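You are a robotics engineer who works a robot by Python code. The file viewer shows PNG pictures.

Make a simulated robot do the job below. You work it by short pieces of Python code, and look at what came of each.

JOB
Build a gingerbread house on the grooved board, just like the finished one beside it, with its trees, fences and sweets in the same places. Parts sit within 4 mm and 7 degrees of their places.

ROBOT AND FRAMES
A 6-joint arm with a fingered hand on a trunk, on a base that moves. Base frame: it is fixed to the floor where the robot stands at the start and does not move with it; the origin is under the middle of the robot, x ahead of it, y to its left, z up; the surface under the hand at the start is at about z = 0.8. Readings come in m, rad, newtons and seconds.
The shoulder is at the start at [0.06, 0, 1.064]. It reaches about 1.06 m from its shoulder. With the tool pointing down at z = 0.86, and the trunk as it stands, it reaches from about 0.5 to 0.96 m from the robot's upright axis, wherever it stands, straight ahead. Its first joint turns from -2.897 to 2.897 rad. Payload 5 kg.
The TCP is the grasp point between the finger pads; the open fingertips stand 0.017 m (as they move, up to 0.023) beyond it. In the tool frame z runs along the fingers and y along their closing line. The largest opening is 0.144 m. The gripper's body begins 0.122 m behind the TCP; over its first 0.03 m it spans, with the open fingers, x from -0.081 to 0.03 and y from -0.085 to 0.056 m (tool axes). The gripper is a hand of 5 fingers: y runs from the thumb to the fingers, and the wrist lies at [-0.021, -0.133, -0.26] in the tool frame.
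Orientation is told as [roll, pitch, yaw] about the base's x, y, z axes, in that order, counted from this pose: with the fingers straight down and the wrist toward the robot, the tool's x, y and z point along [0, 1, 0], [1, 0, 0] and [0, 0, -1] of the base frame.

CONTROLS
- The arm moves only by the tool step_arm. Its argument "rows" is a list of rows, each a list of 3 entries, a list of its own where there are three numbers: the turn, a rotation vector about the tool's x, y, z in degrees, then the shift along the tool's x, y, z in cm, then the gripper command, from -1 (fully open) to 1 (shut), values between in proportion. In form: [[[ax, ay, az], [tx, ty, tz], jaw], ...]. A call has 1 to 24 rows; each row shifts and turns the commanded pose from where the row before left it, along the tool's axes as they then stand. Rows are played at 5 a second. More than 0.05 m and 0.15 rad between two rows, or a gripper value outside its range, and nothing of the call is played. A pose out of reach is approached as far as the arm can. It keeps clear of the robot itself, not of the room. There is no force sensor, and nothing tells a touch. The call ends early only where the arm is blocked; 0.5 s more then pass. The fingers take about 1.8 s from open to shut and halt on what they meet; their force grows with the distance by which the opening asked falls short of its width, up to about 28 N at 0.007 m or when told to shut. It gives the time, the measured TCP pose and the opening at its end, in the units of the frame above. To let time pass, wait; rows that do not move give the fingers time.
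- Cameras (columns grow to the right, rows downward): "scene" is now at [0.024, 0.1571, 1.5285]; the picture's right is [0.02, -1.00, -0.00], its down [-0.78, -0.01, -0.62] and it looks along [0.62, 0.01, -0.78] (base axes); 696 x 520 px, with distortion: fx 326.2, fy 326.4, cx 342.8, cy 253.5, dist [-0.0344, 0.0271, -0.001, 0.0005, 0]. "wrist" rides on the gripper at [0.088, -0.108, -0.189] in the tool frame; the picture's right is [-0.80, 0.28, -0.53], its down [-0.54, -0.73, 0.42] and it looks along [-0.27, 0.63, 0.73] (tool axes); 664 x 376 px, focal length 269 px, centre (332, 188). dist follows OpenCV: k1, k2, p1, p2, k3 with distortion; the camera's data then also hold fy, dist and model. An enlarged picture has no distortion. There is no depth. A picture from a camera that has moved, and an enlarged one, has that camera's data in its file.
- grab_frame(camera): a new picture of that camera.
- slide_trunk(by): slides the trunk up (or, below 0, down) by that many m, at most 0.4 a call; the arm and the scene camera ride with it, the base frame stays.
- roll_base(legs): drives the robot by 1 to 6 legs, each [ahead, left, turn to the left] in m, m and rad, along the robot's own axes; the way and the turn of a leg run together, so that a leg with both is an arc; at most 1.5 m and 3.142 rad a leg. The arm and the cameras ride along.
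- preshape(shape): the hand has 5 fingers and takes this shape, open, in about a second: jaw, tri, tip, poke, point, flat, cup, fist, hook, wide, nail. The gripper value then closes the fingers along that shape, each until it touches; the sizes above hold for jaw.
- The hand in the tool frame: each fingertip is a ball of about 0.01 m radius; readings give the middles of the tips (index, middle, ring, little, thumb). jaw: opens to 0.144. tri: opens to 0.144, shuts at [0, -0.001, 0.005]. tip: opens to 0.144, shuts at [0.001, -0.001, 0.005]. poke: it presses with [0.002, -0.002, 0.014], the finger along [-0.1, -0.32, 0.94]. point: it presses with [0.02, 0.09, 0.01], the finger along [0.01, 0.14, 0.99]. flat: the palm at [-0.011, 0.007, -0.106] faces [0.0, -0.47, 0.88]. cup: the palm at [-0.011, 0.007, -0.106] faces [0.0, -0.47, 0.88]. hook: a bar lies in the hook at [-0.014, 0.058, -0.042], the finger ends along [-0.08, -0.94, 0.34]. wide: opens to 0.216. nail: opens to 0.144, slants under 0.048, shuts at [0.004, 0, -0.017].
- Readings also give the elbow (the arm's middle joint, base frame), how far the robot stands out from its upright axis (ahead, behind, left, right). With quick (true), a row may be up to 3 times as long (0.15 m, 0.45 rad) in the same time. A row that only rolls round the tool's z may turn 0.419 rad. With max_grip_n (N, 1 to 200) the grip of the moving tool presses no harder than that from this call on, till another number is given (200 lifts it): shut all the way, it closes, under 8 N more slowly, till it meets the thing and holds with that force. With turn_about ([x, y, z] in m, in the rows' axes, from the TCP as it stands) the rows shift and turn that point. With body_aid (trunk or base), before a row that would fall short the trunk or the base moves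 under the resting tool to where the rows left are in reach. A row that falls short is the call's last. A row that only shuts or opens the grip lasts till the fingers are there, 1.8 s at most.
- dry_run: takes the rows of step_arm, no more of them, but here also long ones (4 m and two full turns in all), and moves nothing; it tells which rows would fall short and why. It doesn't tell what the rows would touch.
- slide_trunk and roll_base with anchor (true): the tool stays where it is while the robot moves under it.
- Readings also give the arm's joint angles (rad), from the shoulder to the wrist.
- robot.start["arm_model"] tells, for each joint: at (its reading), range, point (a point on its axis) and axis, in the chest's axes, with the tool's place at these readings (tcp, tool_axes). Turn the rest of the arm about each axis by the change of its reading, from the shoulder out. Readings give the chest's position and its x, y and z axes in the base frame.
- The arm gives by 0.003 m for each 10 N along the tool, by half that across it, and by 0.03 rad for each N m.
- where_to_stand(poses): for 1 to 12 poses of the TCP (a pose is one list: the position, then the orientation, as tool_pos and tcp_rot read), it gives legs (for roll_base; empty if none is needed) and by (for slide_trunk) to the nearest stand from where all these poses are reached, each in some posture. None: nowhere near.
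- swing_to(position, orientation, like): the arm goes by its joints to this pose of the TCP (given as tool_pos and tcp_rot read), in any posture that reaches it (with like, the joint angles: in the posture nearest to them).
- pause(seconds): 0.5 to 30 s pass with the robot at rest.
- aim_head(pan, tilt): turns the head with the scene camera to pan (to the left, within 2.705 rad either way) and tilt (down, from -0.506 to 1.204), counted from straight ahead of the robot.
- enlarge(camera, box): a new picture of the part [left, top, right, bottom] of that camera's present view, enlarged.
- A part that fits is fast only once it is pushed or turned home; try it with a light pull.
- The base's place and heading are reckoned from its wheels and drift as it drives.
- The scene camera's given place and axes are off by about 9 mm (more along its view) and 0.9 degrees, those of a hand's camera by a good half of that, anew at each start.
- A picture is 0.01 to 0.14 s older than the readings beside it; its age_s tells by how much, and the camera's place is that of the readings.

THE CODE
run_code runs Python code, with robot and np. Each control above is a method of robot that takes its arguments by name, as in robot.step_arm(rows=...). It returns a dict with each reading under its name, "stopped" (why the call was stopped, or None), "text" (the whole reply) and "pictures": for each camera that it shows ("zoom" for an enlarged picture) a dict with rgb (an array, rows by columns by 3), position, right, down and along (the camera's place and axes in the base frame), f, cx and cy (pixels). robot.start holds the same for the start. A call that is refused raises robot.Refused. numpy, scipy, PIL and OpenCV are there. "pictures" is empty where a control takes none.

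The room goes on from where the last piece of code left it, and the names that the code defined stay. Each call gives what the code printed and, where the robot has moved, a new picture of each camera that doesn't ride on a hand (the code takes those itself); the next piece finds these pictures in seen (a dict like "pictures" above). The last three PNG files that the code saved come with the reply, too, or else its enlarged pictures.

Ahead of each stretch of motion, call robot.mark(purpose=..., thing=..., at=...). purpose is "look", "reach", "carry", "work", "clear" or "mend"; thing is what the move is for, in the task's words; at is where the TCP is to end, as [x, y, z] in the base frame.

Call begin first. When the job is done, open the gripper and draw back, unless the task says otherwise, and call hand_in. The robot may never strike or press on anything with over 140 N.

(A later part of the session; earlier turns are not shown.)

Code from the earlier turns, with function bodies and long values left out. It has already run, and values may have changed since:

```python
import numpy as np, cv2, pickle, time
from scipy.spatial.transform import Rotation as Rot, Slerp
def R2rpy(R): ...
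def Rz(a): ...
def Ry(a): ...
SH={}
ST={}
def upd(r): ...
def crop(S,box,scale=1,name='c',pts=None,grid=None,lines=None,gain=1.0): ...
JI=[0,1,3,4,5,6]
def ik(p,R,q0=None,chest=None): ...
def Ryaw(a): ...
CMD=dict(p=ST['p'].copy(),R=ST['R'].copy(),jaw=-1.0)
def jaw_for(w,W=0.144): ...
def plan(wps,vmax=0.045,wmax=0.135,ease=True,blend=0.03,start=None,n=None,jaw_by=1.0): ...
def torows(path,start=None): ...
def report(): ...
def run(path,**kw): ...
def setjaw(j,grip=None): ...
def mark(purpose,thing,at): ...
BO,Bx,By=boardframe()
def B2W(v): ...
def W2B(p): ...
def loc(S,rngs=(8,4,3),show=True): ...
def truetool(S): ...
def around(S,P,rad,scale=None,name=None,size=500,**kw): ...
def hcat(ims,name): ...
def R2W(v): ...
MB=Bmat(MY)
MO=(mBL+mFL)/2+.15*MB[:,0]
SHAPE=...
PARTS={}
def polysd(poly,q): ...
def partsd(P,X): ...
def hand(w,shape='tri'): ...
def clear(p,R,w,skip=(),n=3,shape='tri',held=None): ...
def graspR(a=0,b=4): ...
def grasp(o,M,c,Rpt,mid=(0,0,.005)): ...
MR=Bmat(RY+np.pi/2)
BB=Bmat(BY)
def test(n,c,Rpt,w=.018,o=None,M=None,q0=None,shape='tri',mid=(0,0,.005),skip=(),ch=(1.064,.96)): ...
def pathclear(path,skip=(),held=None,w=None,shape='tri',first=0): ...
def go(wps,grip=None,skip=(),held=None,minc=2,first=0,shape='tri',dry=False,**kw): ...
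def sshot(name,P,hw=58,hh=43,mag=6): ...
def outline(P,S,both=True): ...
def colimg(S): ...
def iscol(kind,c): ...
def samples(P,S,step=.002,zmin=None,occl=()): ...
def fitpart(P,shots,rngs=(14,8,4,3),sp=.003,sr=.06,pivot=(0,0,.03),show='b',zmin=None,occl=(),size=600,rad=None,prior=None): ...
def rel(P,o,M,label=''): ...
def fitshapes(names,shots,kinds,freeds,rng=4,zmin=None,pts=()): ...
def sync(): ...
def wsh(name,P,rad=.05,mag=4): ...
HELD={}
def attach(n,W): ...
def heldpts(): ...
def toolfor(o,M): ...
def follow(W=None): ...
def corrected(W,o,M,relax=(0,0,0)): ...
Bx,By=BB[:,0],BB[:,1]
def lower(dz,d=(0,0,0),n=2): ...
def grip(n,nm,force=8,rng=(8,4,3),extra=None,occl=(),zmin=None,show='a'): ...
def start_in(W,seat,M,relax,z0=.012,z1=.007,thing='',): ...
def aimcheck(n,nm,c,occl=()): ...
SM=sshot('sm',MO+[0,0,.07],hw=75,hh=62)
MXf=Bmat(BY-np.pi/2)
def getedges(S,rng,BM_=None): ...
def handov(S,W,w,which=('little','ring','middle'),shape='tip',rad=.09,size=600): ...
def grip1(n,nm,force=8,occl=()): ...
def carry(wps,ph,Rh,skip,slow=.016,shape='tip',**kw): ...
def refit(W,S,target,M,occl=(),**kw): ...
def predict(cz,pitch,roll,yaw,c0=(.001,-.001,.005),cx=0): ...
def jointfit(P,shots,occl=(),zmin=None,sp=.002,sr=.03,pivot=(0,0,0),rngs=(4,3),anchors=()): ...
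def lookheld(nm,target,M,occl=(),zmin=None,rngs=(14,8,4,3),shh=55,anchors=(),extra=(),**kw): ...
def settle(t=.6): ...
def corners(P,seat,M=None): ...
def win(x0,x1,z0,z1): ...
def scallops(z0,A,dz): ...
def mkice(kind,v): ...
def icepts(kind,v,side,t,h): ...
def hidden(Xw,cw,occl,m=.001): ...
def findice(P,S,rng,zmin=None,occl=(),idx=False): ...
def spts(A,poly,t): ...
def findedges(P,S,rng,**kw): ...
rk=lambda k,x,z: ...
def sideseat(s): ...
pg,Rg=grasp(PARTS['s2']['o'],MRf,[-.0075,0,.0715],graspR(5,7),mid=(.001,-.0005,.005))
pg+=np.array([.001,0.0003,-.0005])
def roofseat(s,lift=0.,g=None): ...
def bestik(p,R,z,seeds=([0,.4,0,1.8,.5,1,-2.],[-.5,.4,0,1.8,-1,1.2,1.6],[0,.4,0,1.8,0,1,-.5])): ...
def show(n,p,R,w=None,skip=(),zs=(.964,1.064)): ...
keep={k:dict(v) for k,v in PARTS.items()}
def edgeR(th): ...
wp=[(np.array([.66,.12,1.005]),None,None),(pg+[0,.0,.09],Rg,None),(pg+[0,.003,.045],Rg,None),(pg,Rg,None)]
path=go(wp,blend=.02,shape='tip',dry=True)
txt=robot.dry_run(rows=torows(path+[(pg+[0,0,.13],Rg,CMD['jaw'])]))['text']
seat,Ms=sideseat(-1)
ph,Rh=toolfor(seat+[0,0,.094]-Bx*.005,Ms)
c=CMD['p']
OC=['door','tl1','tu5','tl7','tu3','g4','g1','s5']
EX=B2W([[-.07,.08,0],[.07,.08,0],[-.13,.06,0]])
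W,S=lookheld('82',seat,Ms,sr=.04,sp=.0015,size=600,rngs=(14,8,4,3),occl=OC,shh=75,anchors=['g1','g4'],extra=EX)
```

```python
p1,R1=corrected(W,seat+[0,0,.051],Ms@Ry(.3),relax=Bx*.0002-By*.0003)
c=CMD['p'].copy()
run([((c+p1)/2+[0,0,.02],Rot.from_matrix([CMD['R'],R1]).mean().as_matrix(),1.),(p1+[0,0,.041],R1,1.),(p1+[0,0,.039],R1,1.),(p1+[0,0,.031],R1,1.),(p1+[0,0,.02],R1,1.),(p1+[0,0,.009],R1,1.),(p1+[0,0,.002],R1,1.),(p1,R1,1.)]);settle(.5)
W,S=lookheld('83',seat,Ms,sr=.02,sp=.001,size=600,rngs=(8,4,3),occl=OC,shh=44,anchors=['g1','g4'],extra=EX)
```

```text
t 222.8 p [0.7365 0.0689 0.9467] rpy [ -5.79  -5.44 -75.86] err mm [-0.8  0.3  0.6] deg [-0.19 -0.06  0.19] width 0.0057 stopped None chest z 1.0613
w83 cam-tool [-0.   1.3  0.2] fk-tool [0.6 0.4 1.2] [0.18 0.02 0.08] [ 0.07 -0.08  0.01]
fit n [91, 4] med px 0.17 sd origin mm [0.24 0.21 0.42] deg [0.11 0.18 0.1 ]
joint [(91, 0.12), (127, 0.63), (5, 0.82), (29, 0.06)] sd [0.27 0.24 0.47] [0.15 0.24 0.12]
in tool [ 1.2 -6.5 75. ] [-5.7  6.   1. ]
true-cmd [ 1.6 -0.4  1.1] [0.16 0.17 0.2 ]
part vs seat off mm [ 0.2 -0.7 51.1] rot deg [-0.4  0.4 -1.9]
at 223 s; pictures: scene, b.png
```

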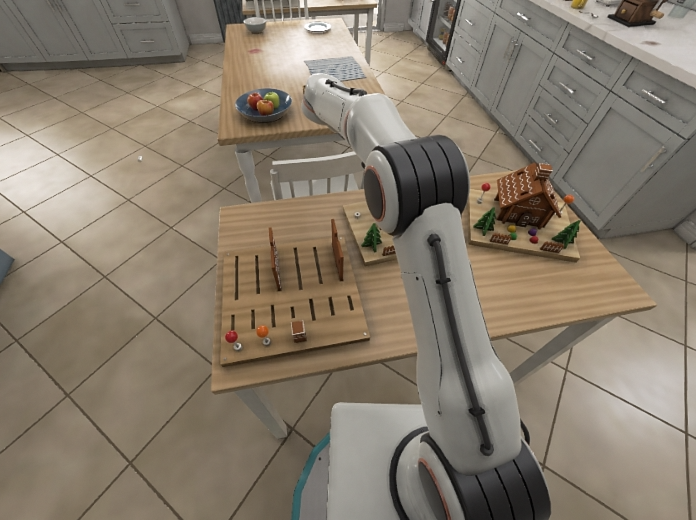

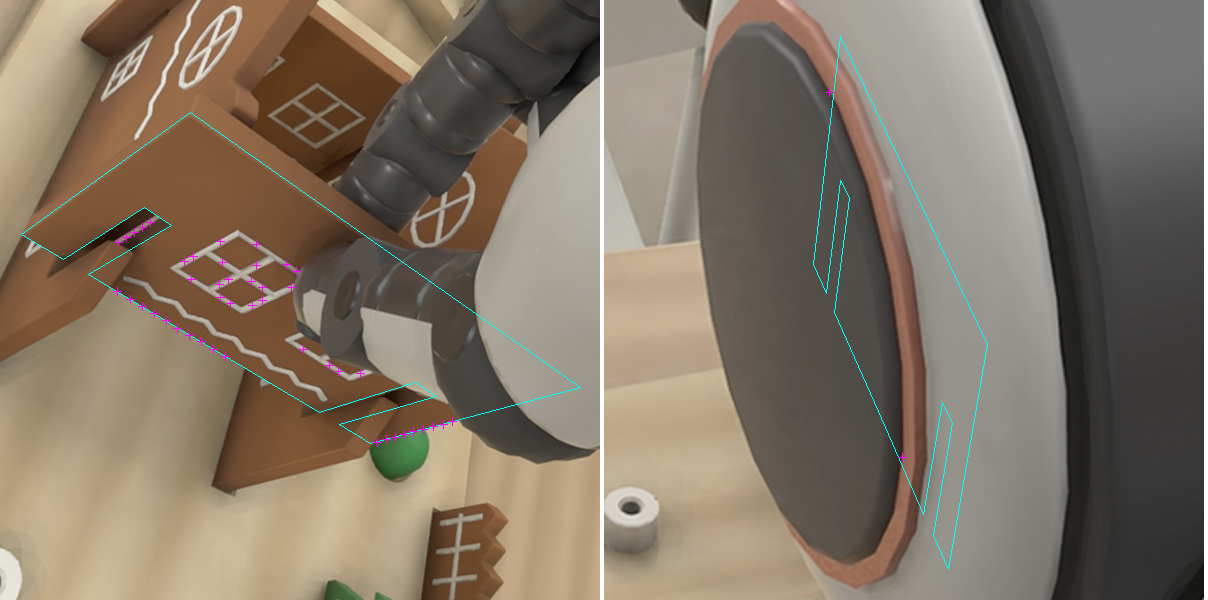

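```python
def lookw(nm,target,M,occl,anchors,extra,rngs=(8,4,3),sp=.001,sr=.02,size=550,mag=3.5,zmin=None):
    P=PARTS[HELD['n']];follow();poly=SHAPE[P['kind']];V=P['o']+np.c_[poly[:,0],0*poly[:,0],poly[:,1]]@P['M'].T
    W=wsh('w'+nm,np.vstack([V,target,*extra]),.025,mag=mag);loc(W,show=False);oc=[PARTS[k] for k in occl];pv=-HELD['o']@HELD['M']
    follow(W);fitpart(P,[W],occl=oc,rngs=rngs,pivot=pv,sp=sp,sr=sr,size=size,zmin=zmin)
    jointfit(P,[W],occl=oc,pivot=pv,anchors=anchors,sp=sp,sr=sr,rngs=(6,4,3),zmin=zmin);attach(HELD['n'],W)
    tp,tR=truetool(W);print('true-cmd',((tp-CMD['p'])@M*1000).round(1),np.degrees(Rot.from_matrix(tR@CMD['R'].T).as_rotvec()@M).round(2))
    rel(P,target,M,'part vs seat');return W
P=PARTS['s2'];jointfit(P,[W],occl=[PARTS[k] for k in OC],anchors=['g1','g4','s5'],pivot=(0,0,.07));attach('s2',W);rel(P,seat,Ms);print(SH['w82']['state']['fingertips'],ST['fingertips'])
p1,R1=corrected(W,seat+[0,0,.0495],Ms@Ry(.2))
run([(p1+[0,0,.001],R1,1.),(p1,R1,1.)]);settle(.5)
W=lookw('84',seat,Ms,OC,['g1','g4','s5'],EX)
```

```text
joint [(91, 0.13), (149, 0.6)] sd [0.36 0.36 0.69] [0.17 0.24 0.15]
in tool [ 1.1 -6.4 75.2] [-5.8  6.   0.9]
 off mm [ 0.1 -0.7 51.6] rot deg [-0.3  0.4 -2. ]
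[[0.0022, 0.0105, 0.0051], [-0.0114, -0.0032, -0.0831], [-0.0352, -0.0065, -0.0926], [-0.0518, -0.0078, -0.1005], [-0.0002, -0.0115, 0.0038]] [[0.0022, 0.0105, 0.0051], [-0.0114, -0.0032, -0.0831], [-0.0352, -0.0065, -0.0926], [-0.0518, -0.0078, -0.1005], [0.0011, -0.0113, 0.0039]]
t 224.0 p [0.7361 0.068  0.9454] rpy [ -6.02  -5.84 -73.97] err mm [-1.5 -0.6  1.5] deg [-0.23 -0.05  0.09] width 0.0057 stopped None chest z 1.0613
w84 cam-tool [ 0.5 -0.1 -1.1] fk-tool [1.1 1.2 0.3] [ 0.13 -0.02  0.18] [ 0.13 -0.11  0.01]
fit n [84] med px 0.15 sd origin mm [0.28 0.25 0.48] deg [0.12 0.19 0.11]
joint [(88, 0.1), (161, 0.69)] sd [0.33 0.3  0.56] [0.16 0.25 0.14]
in tool [ 1.7 -6.6 74.9] [-5.8  6.4  0.9]
true-cmd [1.8 0.3 1. ] [0.18 0.08 0.16]
part vs seat off mm [-0.2  0.6 49. ] rot deg [-0.   0.5 -0. ]
at 225 s; pictures: scene, b.png
```

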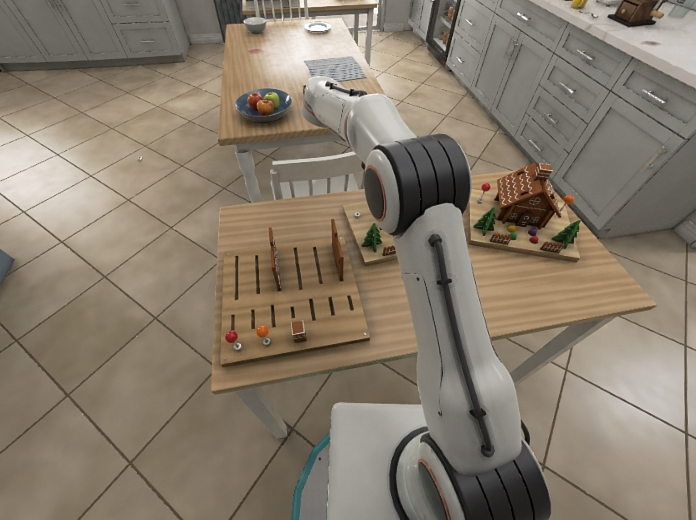

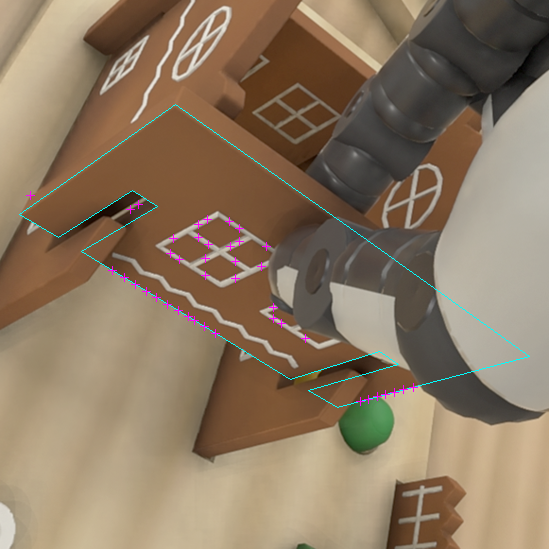

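```python
c=CMD['p'].copy();R=CMD['R'];d=-Bx*.0004
run([(c+d-[0,0,z],R,1.) for z in(.001,.004,.0075,.011,.0145)])
W=lookw('85',seat,Ms,OC,['g1','g4','s5'],EX,size=450)
print(clear(CMD['p']-[0,0,.034],CMD['R'],.017,skip=['s2'],shape='tip'))
```

```text
t 225.8 p [0.7365 0.0685 0.9291] rpy [ -6.02  -5.84 -73.97] err mm [-1.  -0.5 -0.3] deg [-0.23 -0.05  0.09] width 0.0038 stopped None chest z 1.0613
w85 cam-tool [ 0.5  0.6 -0.2] fk-tool [1.7 0.8 2.3] [ 0.2  -0.    0.04] [ 0.09 -0.18  0.07]
fit n [90] med px 0.15 sd origin mm [0.18 0.19 0.37] deg [0.09 0.16 0.1 ]
joint [(89, 0.13), (145, 0.72)] sd [0.24 0.25 0.48] [0.12 0.21 0.13]
in tool [ 1.3 -6.8 75.2] [-5.9  5.9  1.4]
true-cmd [1.6 0.2 1.1] [0.22 0.08 0.15]
part vs seat off mm [ 0.1  0.  34.3] rot deg [-0.2 -0.1  0.4]
[(7.0, 'g1', 'little'), (10.5, 'g4', 'index'), (57.6, 'board', 'thumb')]
at 226 s; pictures: scene, b.png
```

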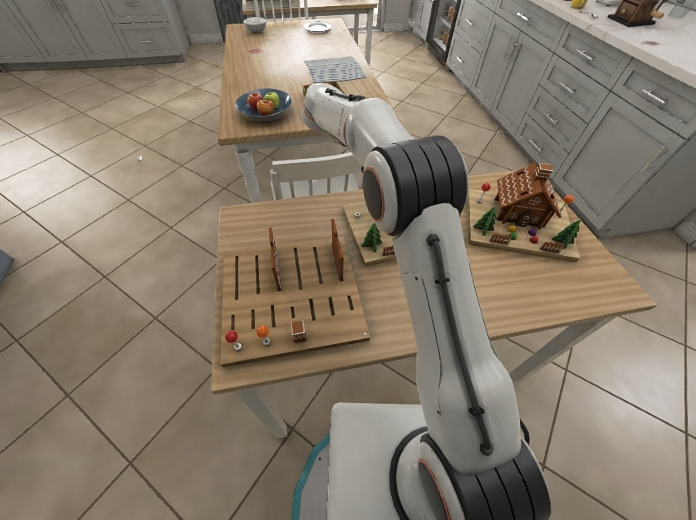

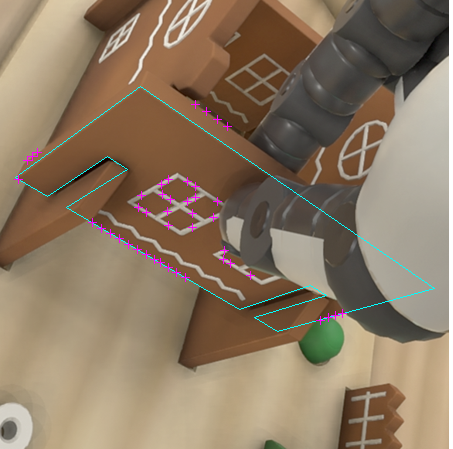

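```python
c=CMD['p'].copy();R=CMD['R']
run([(c-[0,0,.0343*f],R,1.) for f in(.2,.45,.7,.88,.96,1)])
mark('clear','side wall',CMD['p']+[0,0,.07])
setjaw(jaw_for(.017))
P=PARTS['s2'];P.update(o=seat,M=Ms)
W=wsh('w86',np.vstack([EX,B2W([[-.05,-.03,.08],[0,-.01,.13],[0,.08,.13],[-.1,-.1,0]])]),.03,mag=3.5);loc(W)
fitpart(P,[W],occl=[PARTS[k] for k in OC],rngs=(8,4,3),size=450,sp=.001,sr=.02);jointfit(P,[W],occl=[PARTS[k] for k in OC],anchors=['g1','g4','s5']);rel(P,seat,Ms)
P.update(o=seat,M=Ms)
pg,Rg=grasp(PARTS['r6']['o'],MR,[0,0,.087],graspR(0,5),mid=(.001,-.001,.005))
c=CMD['p']
wp=[(c+[0,0,.1],None,None),(np.array([.66,.12,1.05]),Rz(60)@CMD['R'],None),(np.array([.59,.17,1.04]),Rz(-45)@Rg,jaw_for(.02)),(pg+[0,0,.075],Rg,None),(pg,Rg,None)]
path=go(wp,blend=.02,shape='tip',dry=True,wmax=.143)
```

```text
t 227.4 p [0.7369 0.0662 0.8952] rpy [ -6.02  -5.84 -73.97] err mm [-0.6 -2.8  0.1] deg [-0.23 -0.05  0.09] width 0.0037 stopped None chest z 1.0613
t 228.9 p [0.7369 0.0662 0.8953] rpy [ -6.02  -5.84 -73.97] err mm [-0.6 -2.8  0.2] deg [-0.23 -0.05  0.09] width 0.0168 stopped None chest z 1.0613
w86 cam-tool [-0.3  2.1 -0.9] fk-tool [0.4 1.7 1. ] [ 0.22 -0.12  0.1 ] [ 0.11 -0.04  0.02]
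loc w86 38 med 0.27 [-0.1 -0.1  0.4 -0.3  0.1  0.5]
fit n [102] med px 0.15 sd origin mm [0.15 0.2  0.39] deg [0.09 0.22 0.15]
joint [(101, 0.1), (138, 0.99)] sd [0.21 0.35 0.59] [0.13 0.32 0.21]
 off mm [-0.1  0.7 -0.1] rot deg [ 0.4 -0.   0.1]
rows 28 ikerr 0.0000 max dq 0.38 min|q6| 0.53 qend [-0.08  0.48  0.    1.71  0.38  1.43 -2.52]
clear [((5.1, 's2', 'index'), 0), ((6.0, 'r6', 'thumb'), 27), ((21.0, 'g4', 'index'), 1)]
at 229 s; pictures: scene, b.png
```

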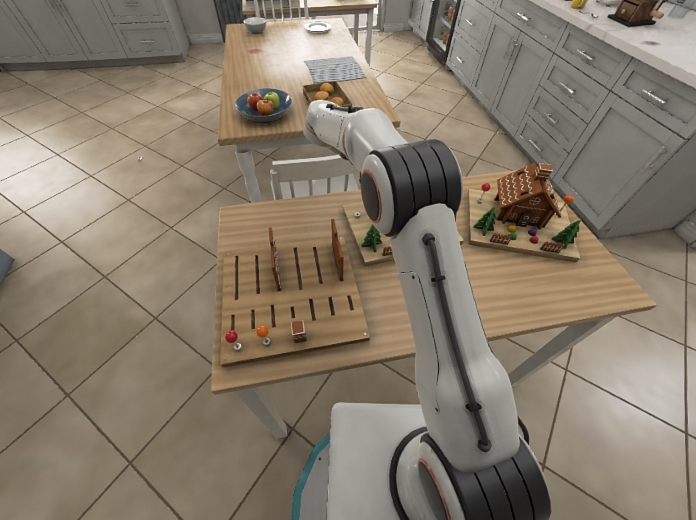

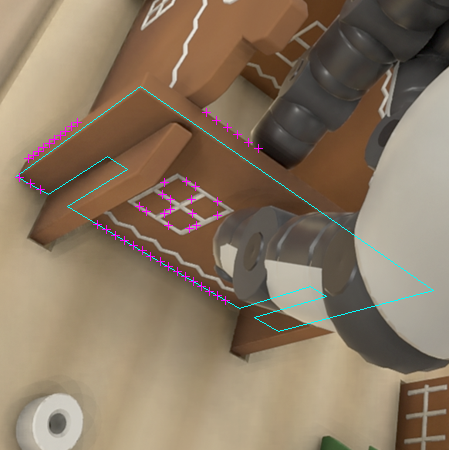

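```python
mark('reach','roof plate',pg)
wp=[(c+[0,0,.1],None,None),(np.array([.66,.12,1.045]),Rz(60)@CMD['R'],None),(np.array([.59,.17,1.03]),Rz(-45)@Rg,jaw_for(.02)),(pg+[0,0,.07],Rg,None)]
path=go(wp,blend=.02,shape='tip',dry=True,wmax=.143)
path2=plan([(pg,Rg,None)],start=path[-1],vmax=.035)
run(path+path2);settle(.5)
aimcheck('r6','87',[0,0,.075],occl=['r3'])
S=sshot('s87h',BO+[0,0,.05],hw=80,hh=65);loc(S)
```

```text
rows 26 ikerr 0.0000 max dq 0.39 min|q6| 0.51 qend [-0.08  0.4   0.    1.65  0.3   1.56 -2.46]
clear [((5.1, 's2', 'index'), 0), ((21.2, 'g4', 'index'), 1), ((37.2, 'r6', 'thumb'), 25)]
t 235.7 p [0.5593 0.1891 0.9001] rpy [  0.17  -4.93 102.9 ] err mm [-1.2 -2.6 -1. ] deg [-0.11  0.15  0.33] width 0.018 stopped None chest z 1.0613
w87 cam-tool [ 1.  -0.7 -1.2] fk-tool [0.6 0.8 1. ] [-0.3  -0.15 -0.09] [ 0.04 -0.19 -0.21]
fit n [166] med px 0.21 sd origin mm [0.08 0.11 0.22] deg [0.07 0.05 0.07]
 off mm [ 0.2 -0.4 -1. ] rot deg [ 0.1 -0.  -0.1]
tips in part [[-1.2, 18.2, 88.1], [12.5, -12.0, 159.3], [0.4, -21.4, 86.9]] tcp [-0.  -1.3 92.4]
loc s87h 116 med 0.17 [-0.1  0.1  0.2  0.2 -0.3  0.1]
at 236 s; pictures: scene, a.png
```

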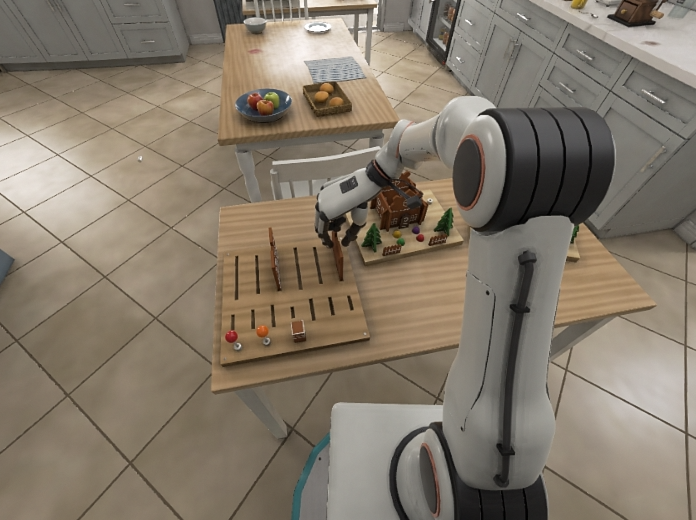

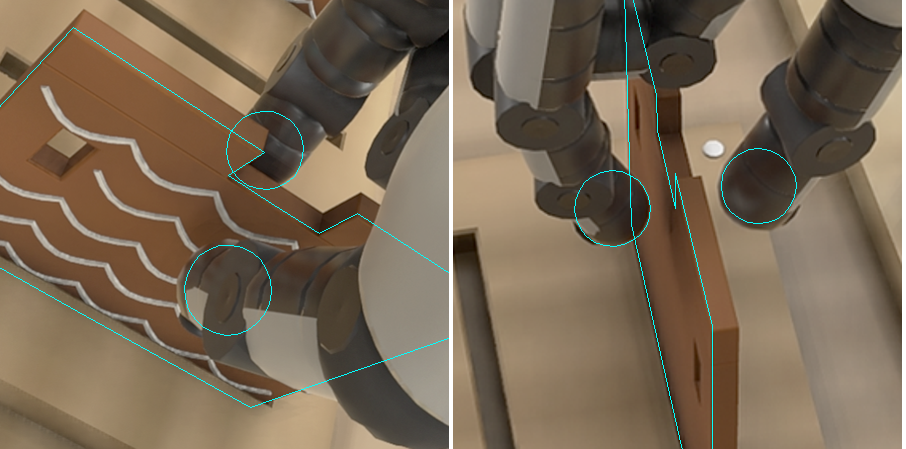

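```python
if 's2' not in OC: OC.append('s2')
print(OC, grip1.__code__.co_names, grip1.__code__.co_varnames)
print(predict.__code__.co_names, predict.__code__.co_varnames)
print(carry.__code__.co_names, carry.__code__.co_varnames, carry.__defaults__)
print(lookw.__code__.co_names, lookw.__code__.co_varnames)
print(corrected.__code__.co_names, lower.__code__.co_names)
r6_0=dict(o=PARTS['r6']['o'].copy(),M=PARTS['r6']['M'].copy())
W=grip1('r6','88',force=15,occl=['r3'])
print(HELD)
```

```text
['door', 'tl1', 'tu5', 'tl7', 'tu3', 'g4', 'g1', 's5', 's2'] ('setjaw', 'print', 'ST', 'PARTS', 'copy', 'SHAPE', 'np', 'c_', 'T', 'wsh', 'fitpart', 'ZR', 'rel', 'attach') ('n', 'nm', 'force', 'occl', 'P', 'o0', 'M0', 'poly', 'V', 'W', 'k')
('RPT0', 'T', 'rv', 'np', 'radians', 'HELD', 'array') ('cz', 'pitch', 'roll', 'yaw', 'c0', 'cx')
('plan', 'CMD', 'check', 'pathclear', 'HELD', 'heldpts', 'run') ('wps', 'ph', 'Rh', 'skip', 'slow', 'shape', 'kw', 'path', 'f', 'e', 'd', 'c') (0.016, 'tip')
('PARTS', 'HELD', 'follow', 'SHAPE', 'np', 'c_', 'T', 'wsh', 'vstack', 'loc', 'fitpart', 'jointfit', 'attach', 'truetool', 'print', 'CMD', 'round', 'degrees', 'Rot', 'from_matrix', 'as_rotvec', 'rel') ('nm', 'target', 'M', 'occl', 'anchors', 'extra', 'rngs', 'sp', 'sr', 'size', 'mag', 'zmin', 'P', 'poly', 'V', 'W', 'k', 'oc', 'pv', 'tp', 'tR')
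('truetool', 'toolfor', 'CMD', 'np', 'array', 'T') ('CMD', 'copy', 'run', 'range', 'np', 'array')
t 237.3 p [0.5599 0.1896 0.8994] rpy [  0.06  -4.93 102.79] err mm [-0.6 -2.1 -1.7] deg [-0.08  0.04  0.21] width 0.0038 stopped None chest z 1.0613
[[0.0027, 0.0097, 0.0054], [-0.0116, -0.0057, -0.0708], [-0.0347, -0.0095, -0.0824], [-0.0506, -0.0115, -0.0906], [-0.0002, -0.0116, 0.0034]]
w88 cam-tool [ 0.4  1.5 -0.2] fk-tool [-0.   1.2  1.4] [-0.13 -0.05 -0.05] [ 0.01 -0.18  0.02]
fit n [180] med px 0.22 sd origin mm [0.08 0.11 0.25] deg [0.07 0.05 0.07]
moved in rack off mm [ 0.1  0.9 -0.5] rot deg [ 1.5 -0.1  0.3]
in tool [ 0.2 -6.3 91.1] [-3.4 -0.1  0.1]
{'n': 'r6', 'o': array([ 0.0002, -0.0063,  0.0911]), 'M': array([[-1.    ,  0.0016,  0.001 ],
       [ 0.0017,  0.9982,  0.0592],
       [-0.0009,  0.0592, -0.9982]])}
at 237 s; pictures: scene, a.png
```

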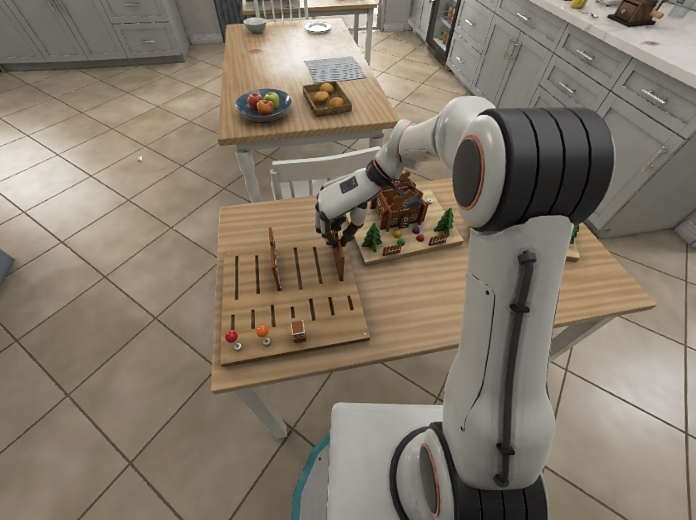

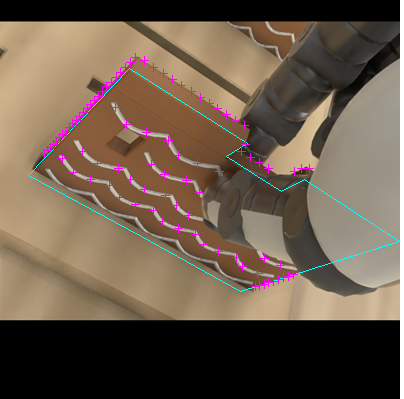

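```python
H88=dict(HELD)
predict(.0861,-6,0,1.0)
print(HELD)
oL,ML=roofseat(-1,0.0)
print('seat',W2B(oL)*1000, ML.round(3))
for lf in (0.06,0.022,0):
    p,R=toolfor(*roofseat(-1,lf)); print(lf,p,W2B(p)*1000,np.degrees(R2rpy(R)).round(1), clear(p,R,.006,skip=['r6'],shape='tip',held=heldpts(),n=4), clear(p,R,.006,skip=['r6'],shape='tip',n=4))
ph,Rh=toolfor(*roofseat(-1,.023))
p1,R1=toolfor(*roofseat(-1,.055))
pu=CMD['p']+[0,0,.035]
sl=Slerp([0,1],Rot.from_matrix([CMD['R'],Ryaw(15)]))
Rm=Ryaw(15)
pm=np.array([0.60,0.15,1.04])
wps=[(pu,None,None),(pm,Rm,None),(p1+[0,0,.012],R1,None),(ph,Rh,None)]
path=go(wps,skip=['r6'],held=heldpts(),first=3,shape='tip',dry=True,blend=.025)
for i,(p,R,j) in enumerate(path): print(i,p.round(3),np.degrees(R2rpy(R)).round(0),clear(p,R,.006,skip=['r6'],shape='tip',held=heldpts(),n=2))
```

```text
{'n': 'r6', 'o': array([ 0.0009, -0.01  ,  0.0906]), 'M': array([[-0.9998,  0.0174,  0.0009],
       [ 0.0174,  0.9944,  0.1045],
       [ 0.0009,  0.1045, -0.9945]])}
seat [-82.1844  34.7243  58.3011] [[-0.956  0.206  0.206]
 [-0.292 -0.676 -0.676]
 [ 0.    -0.707  0.707]]
0.06 [0.7269 0.0724 0.9859] [-59.8182  33.7116 164.8776] [ -0.9  39.  -74.3] [(33.1, 'tu5', 'HELD'), (37.9, 'g1', 'middle'), (40.5, 'tl1', 'HELD'), (41.3, 'g4', 'index')] [(37.9, 'g1', 'middle'), (41.3, 'g4', 'index'), (62.0, 's2', 'index'), (96.5, 's5', 'index')]
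0.022 [0.7347 0.0467 0.959 ] [-32.9482  33.7116 138.0075] [ -0.9  39.  -74.3] [(17.3, 'g4', 'HELD'), (17.9, 'g1', 'HELD'), (22.6, 's2', 'HELD'), (24.6, 'tu5', 'HELD')] [(22.1, 'g1', 'ring'), (27.6, 'g4', 'index'), (40.6, 's2', 'index'), (60.8, 's5', 'index')]
0 [0.7392 0.0318 0.9435] [-17.3918  33.7116 122.4512] [ -0.9  39.  -74.3] [(-0.1, 'g4', 'HELD'), (0.2, 'g1', 'HELD'), (2.4, 's2', 'HELD'), (29.8, 'tu5', 'HELD')] [(13.0, 'g1', 'ring'), (26.4, 'g4', 'index'), (38.5, 's2', 'index'), (40.4, 's5', 'index')]
rows 27 ikerr 0.0000 max dq 0.31 min|q6| 0.62 qend [ 0.02  0.73  0.    1.07 -0.46  1.63  0.77]
clear [((14.0, 'tu5', 'HELD'), 9), ((17.7, 'g4', 'HELD'), 26), ((24.9, 'tl1', 'HELD'), 7)]
0 [0.561 0.191 0.924] [  0.  -5. 102.] [(13.3, 'rack', 'HELD'), (31.3, 'table', 'HELD')]
1 [0.563 0.189 0.943] [ 0. -5. 97.] [(32.6, 'rack', 'HELD'), (50.6, 'table', 'HELD')]
2 [0.567 0.185 0.952] [ 1. -4. 89.] [(41.4, 'rack', 'HELD'), (56.7, 'board', 'HELD')]
3 [0.57  0.182 0.961] [ 1. -4. 81.] [(50.2, 'rack', 'HELD'), (52.9, 'tl1', 'HELD')]
4 [0.573 0.178 0.97 ] [ 1. -3. 74.] [(42.9, 'tl1', 'HELD'), (52.0, 'tu5', 'HELD')]
5 [0.577 0.174 0.979] [ 1. -3. 66.] [(35.1, 'tl1', 'HELD'), (41.3, 'tu5', 'HELD')]
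6 [0.58  0.171 0.988] [ 1. -2. 58.] [(28.1, 'tl1', 'HELD'), (31.4, 'tu5', 'HELD')]
7 [0.584 0.167 0.998] [ 1. -2. 51.] [(22.4, 'tu5', 'HELD'), (23.1, 'tl1', 'HELD')]
8 [0.587 0.163 1.007] [ 1. -2. 43.] [(14.9, 'tu5', 'HELD'), (25.8, 'tl1', 'HELD')]
9 [0.591 0.16  1.016] [ 1. -1. 35.] [(16.3, 'tu5', 'HELD'), (33.7, 'tl1', 'HELD')]
10 [0.594 0.156 1.025] [ 0. -1. 28.] [(24.3, 'tu5', 'HELD'), (43.0, 'tl1', 'HELD')]
11 [0.598 0.152 1.034] [ 0. -0. 20.] [(34.7, 'tu5', 'HELD'), (52.8, 'tl1', 'HELD')]
12 [0.604 0.148 1.038] [ 1.  1. 13.] [(40.0, 'tu5', 'HELD'), (57.3, 'tl1', 'HELD')]
13 [0.614 0.141 1.035] [3. 4. 6.] [(36.4, 'tu5', 'HELD'), (53.2, 'tl1', 'HELD')]
14 [0.624 0.135 1.031] [ 5.  7. -1.] [(32.7, 'tu5', 'HELD'), (49.3, 'tl1', 'HELD')]
15 [0.634 0.128 1.028] [ 6. 10. -7.] [(29.2, 'tu5', 'HELD'), (45.8, 'tl1', 'HELD')]
16 [0.644 0.122 1.024] [  7.  13. -14.] [(25.8, 'tu5', 'HELD'), (42.6, 'tl1', 'HELD')]
17 [0.655 0.115 1.02 ] [  8.  16. -21.] [(22.5, 'tu5', 'HELD'), (39.9, 'tl1', 'HELD')]
18 [0.665 0.109 1.017] [  8.  20. -27.] [(19.7, 'tu5', 'HELD'), (37.6, 'tl1', 'HELD')]
19 [0.675 0.102 1.013] [  8.  23. -34.] [(17.7, 'tu5', 'HELD'), (35.7, 'tl1', 'HELD')]
20 [0.686 0.096 1.009] [  7.  27. -41.] [(16.2, 'tu5', 'HELD'), (34.4, 'tl1', 'HELD')]
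21 [0.696 0.089 1.006] [  6.  30. -49.] [(15.5, 'tu5', 'HELD'), (34.5, 'tl1', 'HELD')]
22 [0.706 0.083 1.002] [  5.  33. -57.] [(17.8, 'tu5', 'HELD'), (35.3, 'tl1', 'HELD')]
23 [0.716 0.076 0.998] [  2.  36. -65.] [(24.7, 'tu5', 'HELD'), (39.0, 'tl1', 'HELD')]
24 [0.726 0.068 0.991] [ -0.  38. -72.] [(31.7, 'tu5', 'HELD'), (42.1, 'tl1', 'HELD')]
25 [0.732 0.056 0.973] [ -1.  39. -74.] [(27.2, 'tu5', 'HELD'), (27.9, 'g4', 'HELD')]
26 [0.735 0.047 0.96 ] [ -1.  39. -74.] [(17.7, 'g4', 'HELD'), (18.3, 'g1', 'HELD')]
at 237 s; pictures: none, as the robot has not moved
```

```python
ph,Rh=toolfor(*roofseat(-1,.036))
p1,R1=toolfor(*roofseat(-1,.062))
pu=CMD['p']+[0,0,.06]
pm=np.array([0.605,0.15,1.06])
wps=[(pu,None,None),(pm,Ryaw(15),None),(p1+[0,0,.028],R1,None),(ph,Rh,None)]
path=go(wps,skip=['r6'],held=heldpts(),first=3,shape='tip',dry=True,blend=.025,wmax=.143)
print(max(np.linalg.norm(r[0]) for r in torows(path)), max(np.linalg.norm(r[1]) for r in torows(path)))
mark('carry','left roof panel',toolfor(*roofseat(-1,0))[0])
run(path[:14]+path[14:]) if len(path)<=24 else None
print(len(path))
```

```text
rows 27 ikerr 0.0000 max dq 0.30 min|q6| 0.68 qend [ 0.01  0.71  0.    1.07 -0.47  1.65  0.77]
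clear [((25.4, 'tu5', 'HELD'), 26), ((43.9, 'tl1', 'HELD'), 6), ((65.3, 'rack', 'HELD'), 3)]
7.938000653735171 3.46467869393397
27
at 237 s; pictures: none, as the robot has not moved
```

```python
run(path[:3]); run(path[3:])
settle()
oL,ML=roofseat(-1,0)
W=lookw('89',oL,ML,['g1','g4'],['g1','g4','s2'],[B2W([[-.07,.08,.0],[-.07,-.01,0],[0,.08,.135]])],rngs=(25,14,8,4,3),sp=.002,sr=.08)
print(HELD)
```

```text
t 238.4 p [0.5642 0.1846 0.9705] rpy [ 0.74 -4.35 93.22] err mm [-1.  -2.6 -1.1] deg [-0.21  0.36 -0.01] width 0.0035 stopped None chest z 1.0613
t 243.6 p [0.733  0.0555 0.9683] rpy [ -0.8   38.96 -73.97] err mm [ 1.2 -0.7 -0.6] deg [-0.02 -0.05  0.3 ] width 0.0035 stopped None chest z 1.0604
w89 cam-tool [-1.9  1.1 -0.1] fk-tool [-1.3  0.9  0.8] [ 0.03  0.03 -0.03] [-0.06 -0.11  0.06]
fit n [237] med px 0.23 sd origin mm [0.1  0.12 0.25] deg [0.06 0.08 0.06]
joint [(237, 0.21), (63, 0.35)] sd [0.16 0.22 0.4 ] [0.09 0.1  0.08]
in tool [ 0.1 -6.6 90.3] [-3.9 -0.1  2.7]
true-cmd [ 0.6  0.1 -0.4] [ 0.15 -0.17  0.19]
part vs seat off mm [  1.7 -32.4   0.2] rot deg [ 2.2 -0.4  1.9]
{'n': 'r6', 'o': array([ 0.0001, -0.0066,  0.0903]), 'M': array([[-0.9989,  0.0472,  0.004 ],
       [ 0.0474,  0.9966,  0.0681],
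       [-0.0008,  0.0682, -0.9977]])}
at 244 s; pictures: scene, b.png
```

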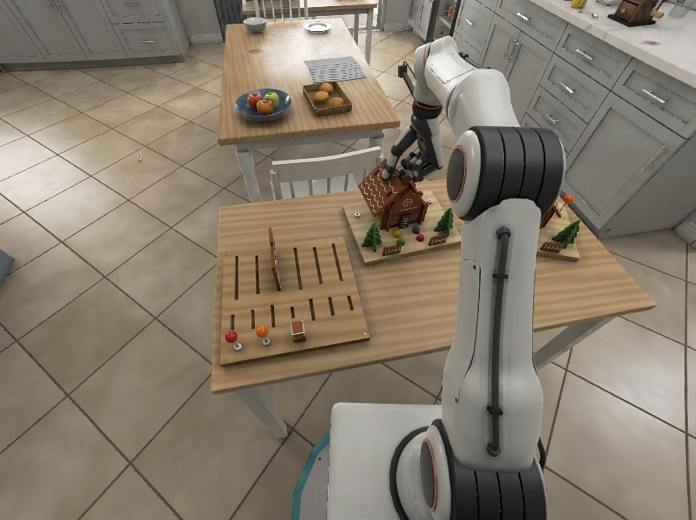

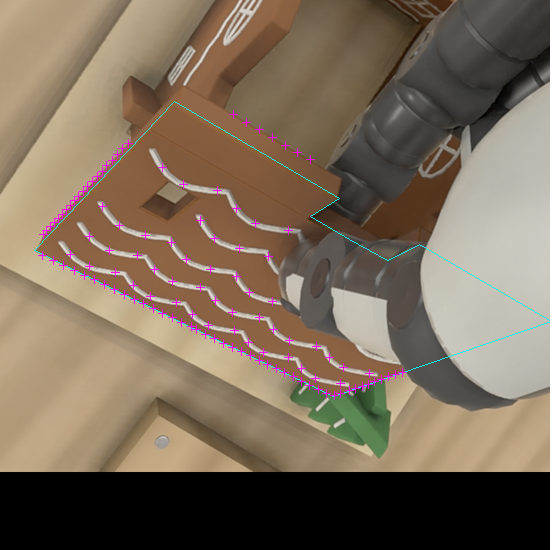

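```python
W,S=lookheld('90',oL,ML,occl=['g1','g4'],rngs=(6,4,3),anchors=['g1','g4','s2'],extra=[B2W([[-.07,.08,.0],[-.07,-.01,0],[0,.08,.135]])],sp=.001,sr=.02,size=650)
for k in ('g1','g4','s2','s5'): print(k,(W2B(PARTS[k]['o'])*1000).round(2), np.degrees(Rot.from_matrix(BB.T@PARTS[k]['M']).as_rotvec()).round(2))
print(SHAPE['gable']*1000); print(SHAPE['roof']*1000)
```

```text
w90 cam-tool [-1.9  1.1 -0.1] fk-tool [-1.3  0.9  0.8] [ 0.03  0.03 -0.03] [-0.06 -0.11  0.06]
fit n [237, 246] med px 0.29 sd origin mm [0.05 0.04 0.05] deg [0.05 0.05 0.04]
joint [(237, 0.22), (62, 0.41), (247, 0.25), (228, 0.65)] sd [0.09 0.1  0.09] [0.07 0.07 0.06]
in tool [ 0.2 -6.7 90.1] [-3.9  0.   2.8]
true-cmd [ 0.6  0.1 -0.3] [ 0.13 -0.17  0.22]
part vs seat off mm [  1.6 -32.5   0.6] rot deg [ 2.2 -0.3  2. ]
g1 [ -0.59 -10.26   0.5 ] [-0.36 -0.03 -0.02]
g4 [-0.3  79.71  0.52] [-0.05 -0.01  0.12]
s2 [-52.46  34.87   0.  ] [ -0.   -0.  -90.2]
s5 [51.54 34.96  0.  ] [ -0.   -0.  -90.2]
[[  0.  -10. ]
 [ 69.9 -10. ]
 [ 69.9  66.1]
 [ 56.1  79.9]
 [ 56.1  40.1]
 [ 48.   40.1]
 [ 48.   87.8]
 [ 37.   98.9]
 [ 45.1 112. ]
 [ 35.1 122.1]
 [ 22.7 113.2]
 [  0.  135.8]
 [-22.7 113.2]
 [-35.1 122.1]
 [-45.1 112. ]
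 [-37.   98.9]
 [-48.   87.8]
 [-48.   40.1]
 [-56.1  40.1]
 [-56.1  79.9]
 [-69.9  66.1]
 [-69.9 -10. ]]
[[  0.    0. ]
 [ 64.    0. ]
 [ 64.  113. ]
 [ 13.6 113. ]
 [ 13.6  98.9]
 [  0.   98.9]
 [-13.6  98.9]
 [-13.6 113. ]
 [-64.  113. ]
 [-64.    0. ]]
at 244 s; pictures: b.png
```

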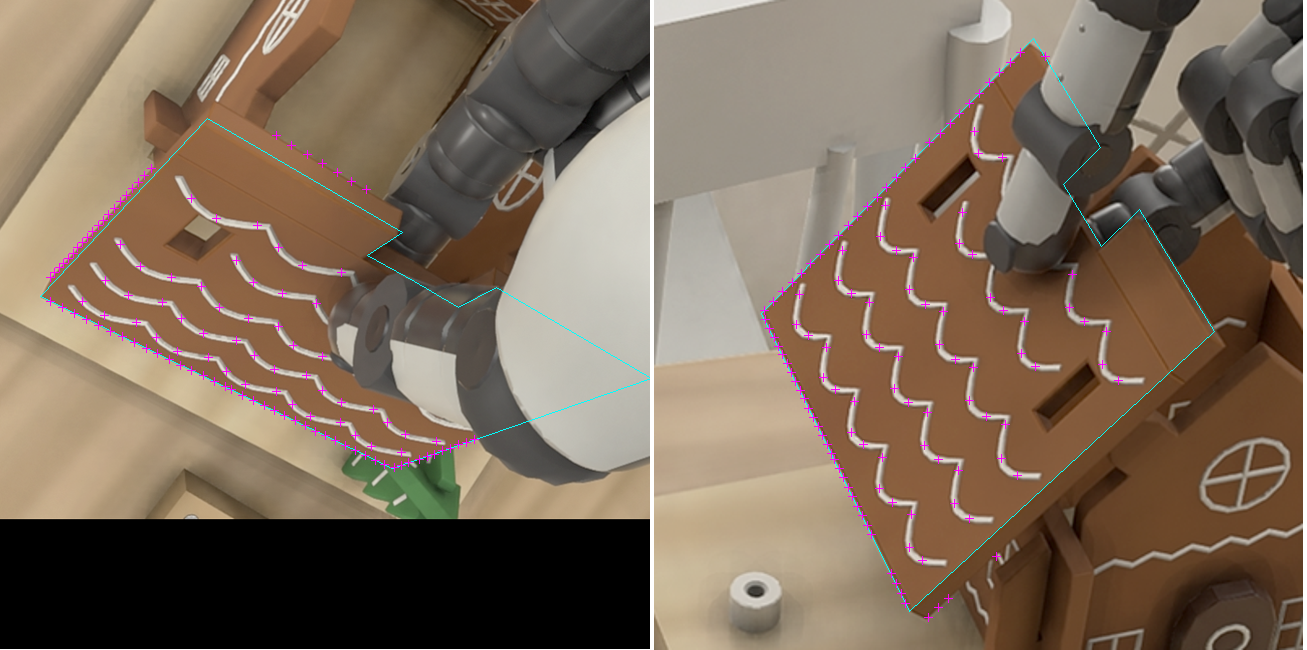

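```python
EXL=[B2W([[-.07,.08,.0],[-.07,-.01,0],[0,.08,.135]])]
p,R=corrected(W,*roofseat(-1,.0175))
print((p-CMD['p'])@ML*1000)
go([(p,R,None)],skip=['r6'],held=heldpts(),shape='tip',vmax=.012,minc=5)
settle()
W,S=lookheld('91',oL,ML,occl=['g1','g4'],rngs=(6,4,3),anchors=['g1','g4','s2'],extra=EXL,sp=.001,sr=.02,size=650)
```

```text
[-1.1936 18.5112 -0.5666]
rows 4 ikerr 0.0000 max dq 0.02 min|q6| 1.65 qend [ 0.04  0.77  0.    1.02 -0.45  1.69  0.75]
clear [((16.2, 'g1', 'HELD'), 3)]
t 245.3 p [0.736  0.042  0.9558] rpy [ -2.41  40.85 -76.38] err mm [-0.7 -2.4  0.4] deg [-0.25 -0.2   0.54] width 0.0035 stopped None chest z 1.0604
w91 cam-tool [ 0.   1.9 -0.7] fk-tool [0.5 0.7 0.3] [0.12 0.05 0.03] [-0.03 -0.13  0.08]
loc: too few edges 14
fit n [227, 233] med px 0.35 sd origin mm [0.05 0.04 0.05] deg [0.04 0.06 0.04]
joint [(227, 0.24), (55, 0.33), (235, 0.22), (226, 0.6)] sd [0.09 0.1  0.09] [0.07 0.07 0.06]
in tool [ 0.3 -6.7 90. ] [-3.8  0.   2.8]
true-cmd [1.3 0.2 0.3] [ 0.22 -0.18  0.4 ]
part vs seat off mm [  0.7 -17.2   0.7] rot deg [0.2 0.  0.2]
at 246 s; pictures: scene, b.png
```

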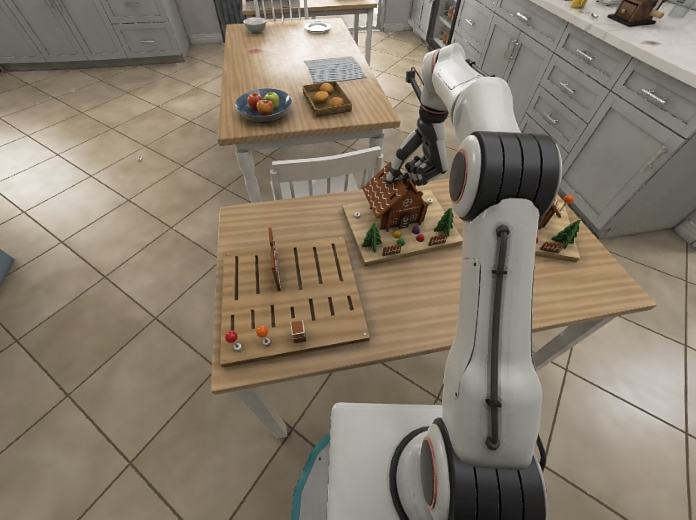

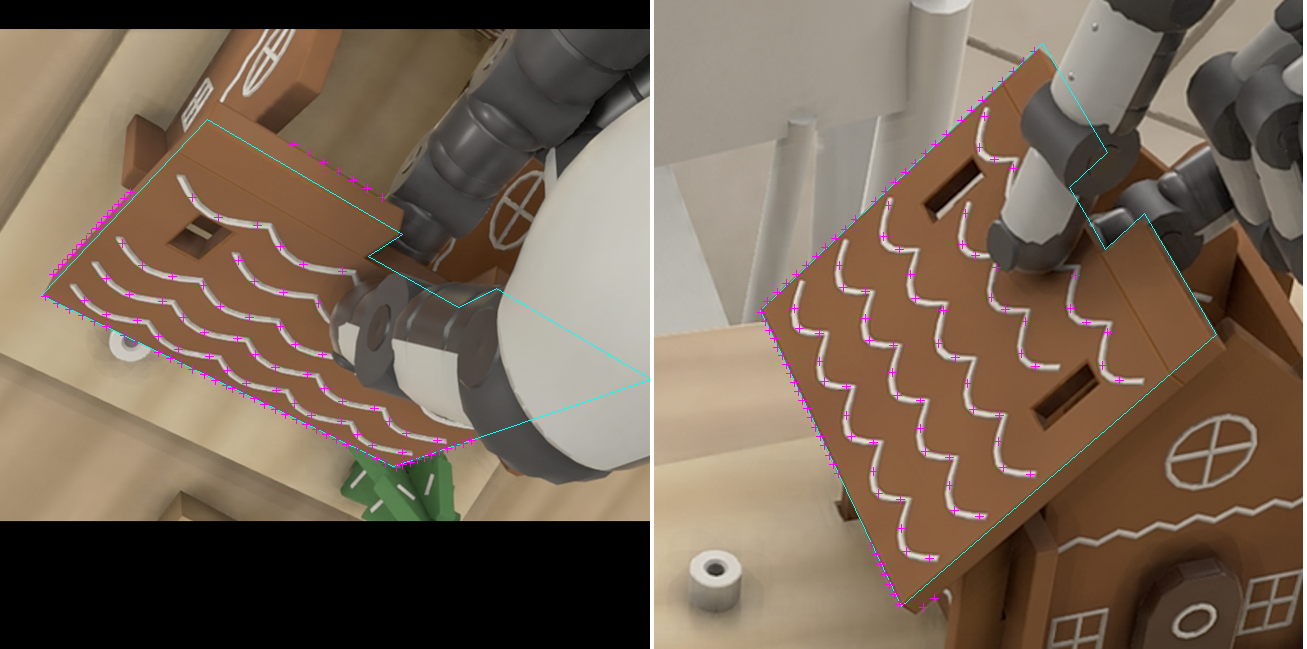

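```python
def shiftM(d,M,n=2):
    p0=CMD['p'].copy();D=M@np.array(d,float)
    return run([(p0+D*(i+1)/n,CMD['R'],CMD['jaw']) for i in range(n)])
p0=CMD['p'].copy()
run([(p0+ML@[-.0009,.001,-.0006],CMD['R'],CMD['jaw']),(p0+ML@[-.0009,.005,-.0006],CMD['R'],CMD['jaw']),(p0+ML@[-.0009,.009,-.0006],CMD['R'],CMD['jaw'])])
settle()
W,S=lookheld('92',oL,ML,occl=['g1','g4'],rngs=(6,4,3),anchors=['g1','g4','s2'],extra=EXL,sp=.001,sr=.02,size=650)
```

```text
t 247.0 p [0.7383 0.0368 0.9492] rpy [ -2.29  40.85 -76.43] err mm [-1.  -2.2  0.5] deg [-0.23 -0.28  0.41] width 0.0035 stopped None chest z 1.0605
w92 cam-tool [-1.4  1.1  0.1] fk-tool [-0.4 -0.3  0. ] [0.18 0.   0.06] [-0.02 -0.1  -0.  ]
loc: too few edges 13
fit n [221, 221] med px 0.47 sd origin mm [0.06 0.04 0.06] deg [0.04 0.07 0.05]
joint [(219, 0.27), (48, 0.48), (228, 0.19), (234, 0.62)] sd [0.09 0.11 0.09] [0.07 0.08 0.07]
in tool [ 0.1 -5.8 89.9] [-3.1 -0.   4.8]
true-cmd [ 2.3 -0.5  1. ] [ 0.18 -0.16  0.4 ]
part vs seat off mm [ 0.9 -8.1  1. ] rot deg [ 0.9 -0.1  2.1]
at 248 s; pictures: scene, b.png
```

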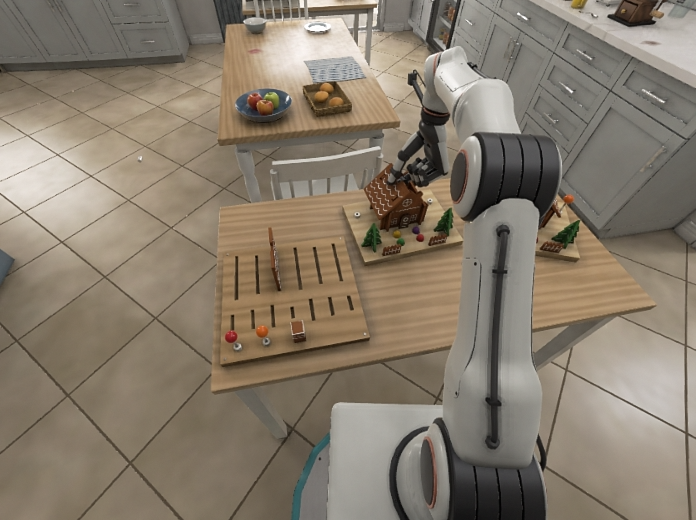

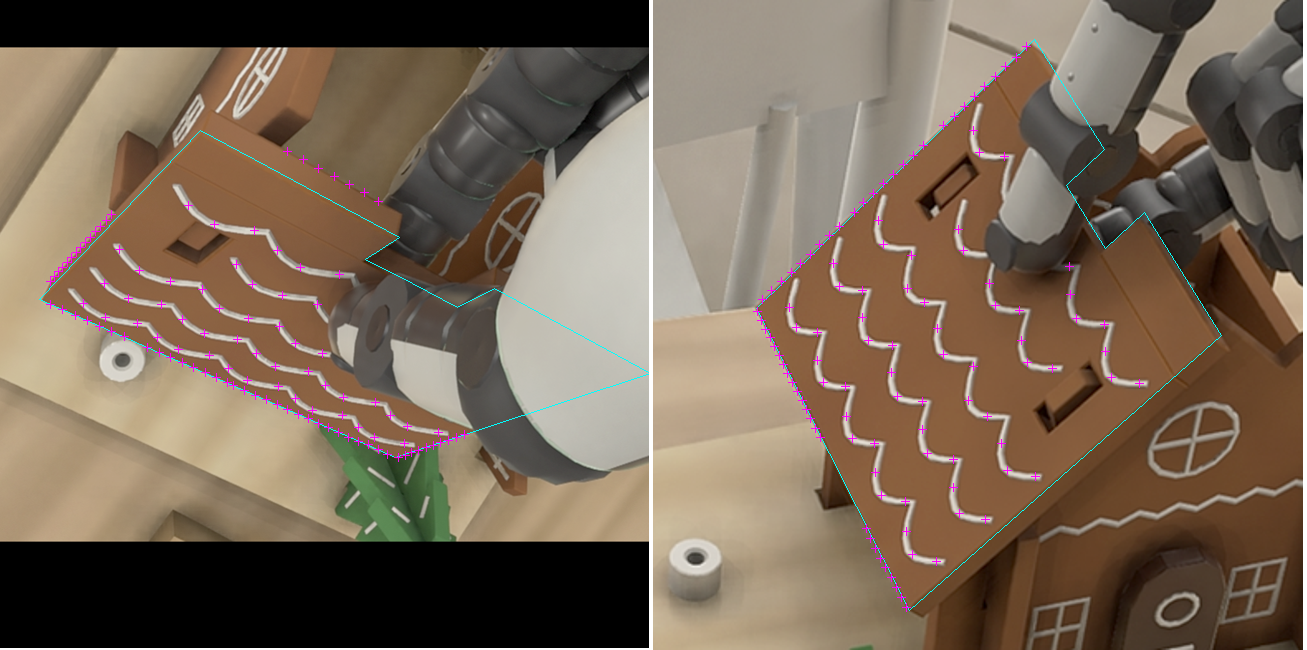

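```python
P=PARTS['r6']
hb=P['o']+P['M']@[-.045,-.003,.0705];hf=P['o']+P['M']@[.045,-.003,.0705]
def holeline(P,sx,y=-.003): return P['o']+np.array([[sx*.045-.00465,y,.0605],[sx*.045+.00465,y,.0605],[sx*.045+.00465,y,.0805],[sx*.045-.00465,y,.0805],[sx*.045-.00465,y,.0605]])@P['M'].T
def tabline(g,s):
    Q=PARTS[g];return Q['o']+np.array([[s*.0451,-.003,.112],[s*.0451,.003,.112],[s*.0351,.003,.1221],[s*.0351,-.003,.1221],[s*.0451,-.003,.112]])@Q['M'].T
print([ (holeline(P,sx)[:4].mean(0)-oL)@ML*1000 for sx in(-1,1)])
for g in('g4','g1'): print(g,((tabline(g,-1)[:4]-oL)@ML*1000).round(1))
hcat([around(S,hb,.016,size=450,gain=1.3),around(S,hf,.016,size=450,gain=1.3),around(W,hb,.018,size=450,gain=1.3)],'a')
```

```text
[array([-44.072 , -13.8831,  71.2955]), array([ 45.8648, -10.5175,  71.5341])]
g4 [[-42.  -12.3  64.3]
 [-48.  -12.3  64.3]
 [-48.  -12.4  78.5]
 [-42.  -12.4  78.6]]
g1 [[ 47.3 -12.6  64.1]
 [ 41.3 -12.5  64.1]
 [ 41.2 -12.6  78.3]
 [ 47.2 -12.6  78.3]]
at 248 s; pictures: a.png
```

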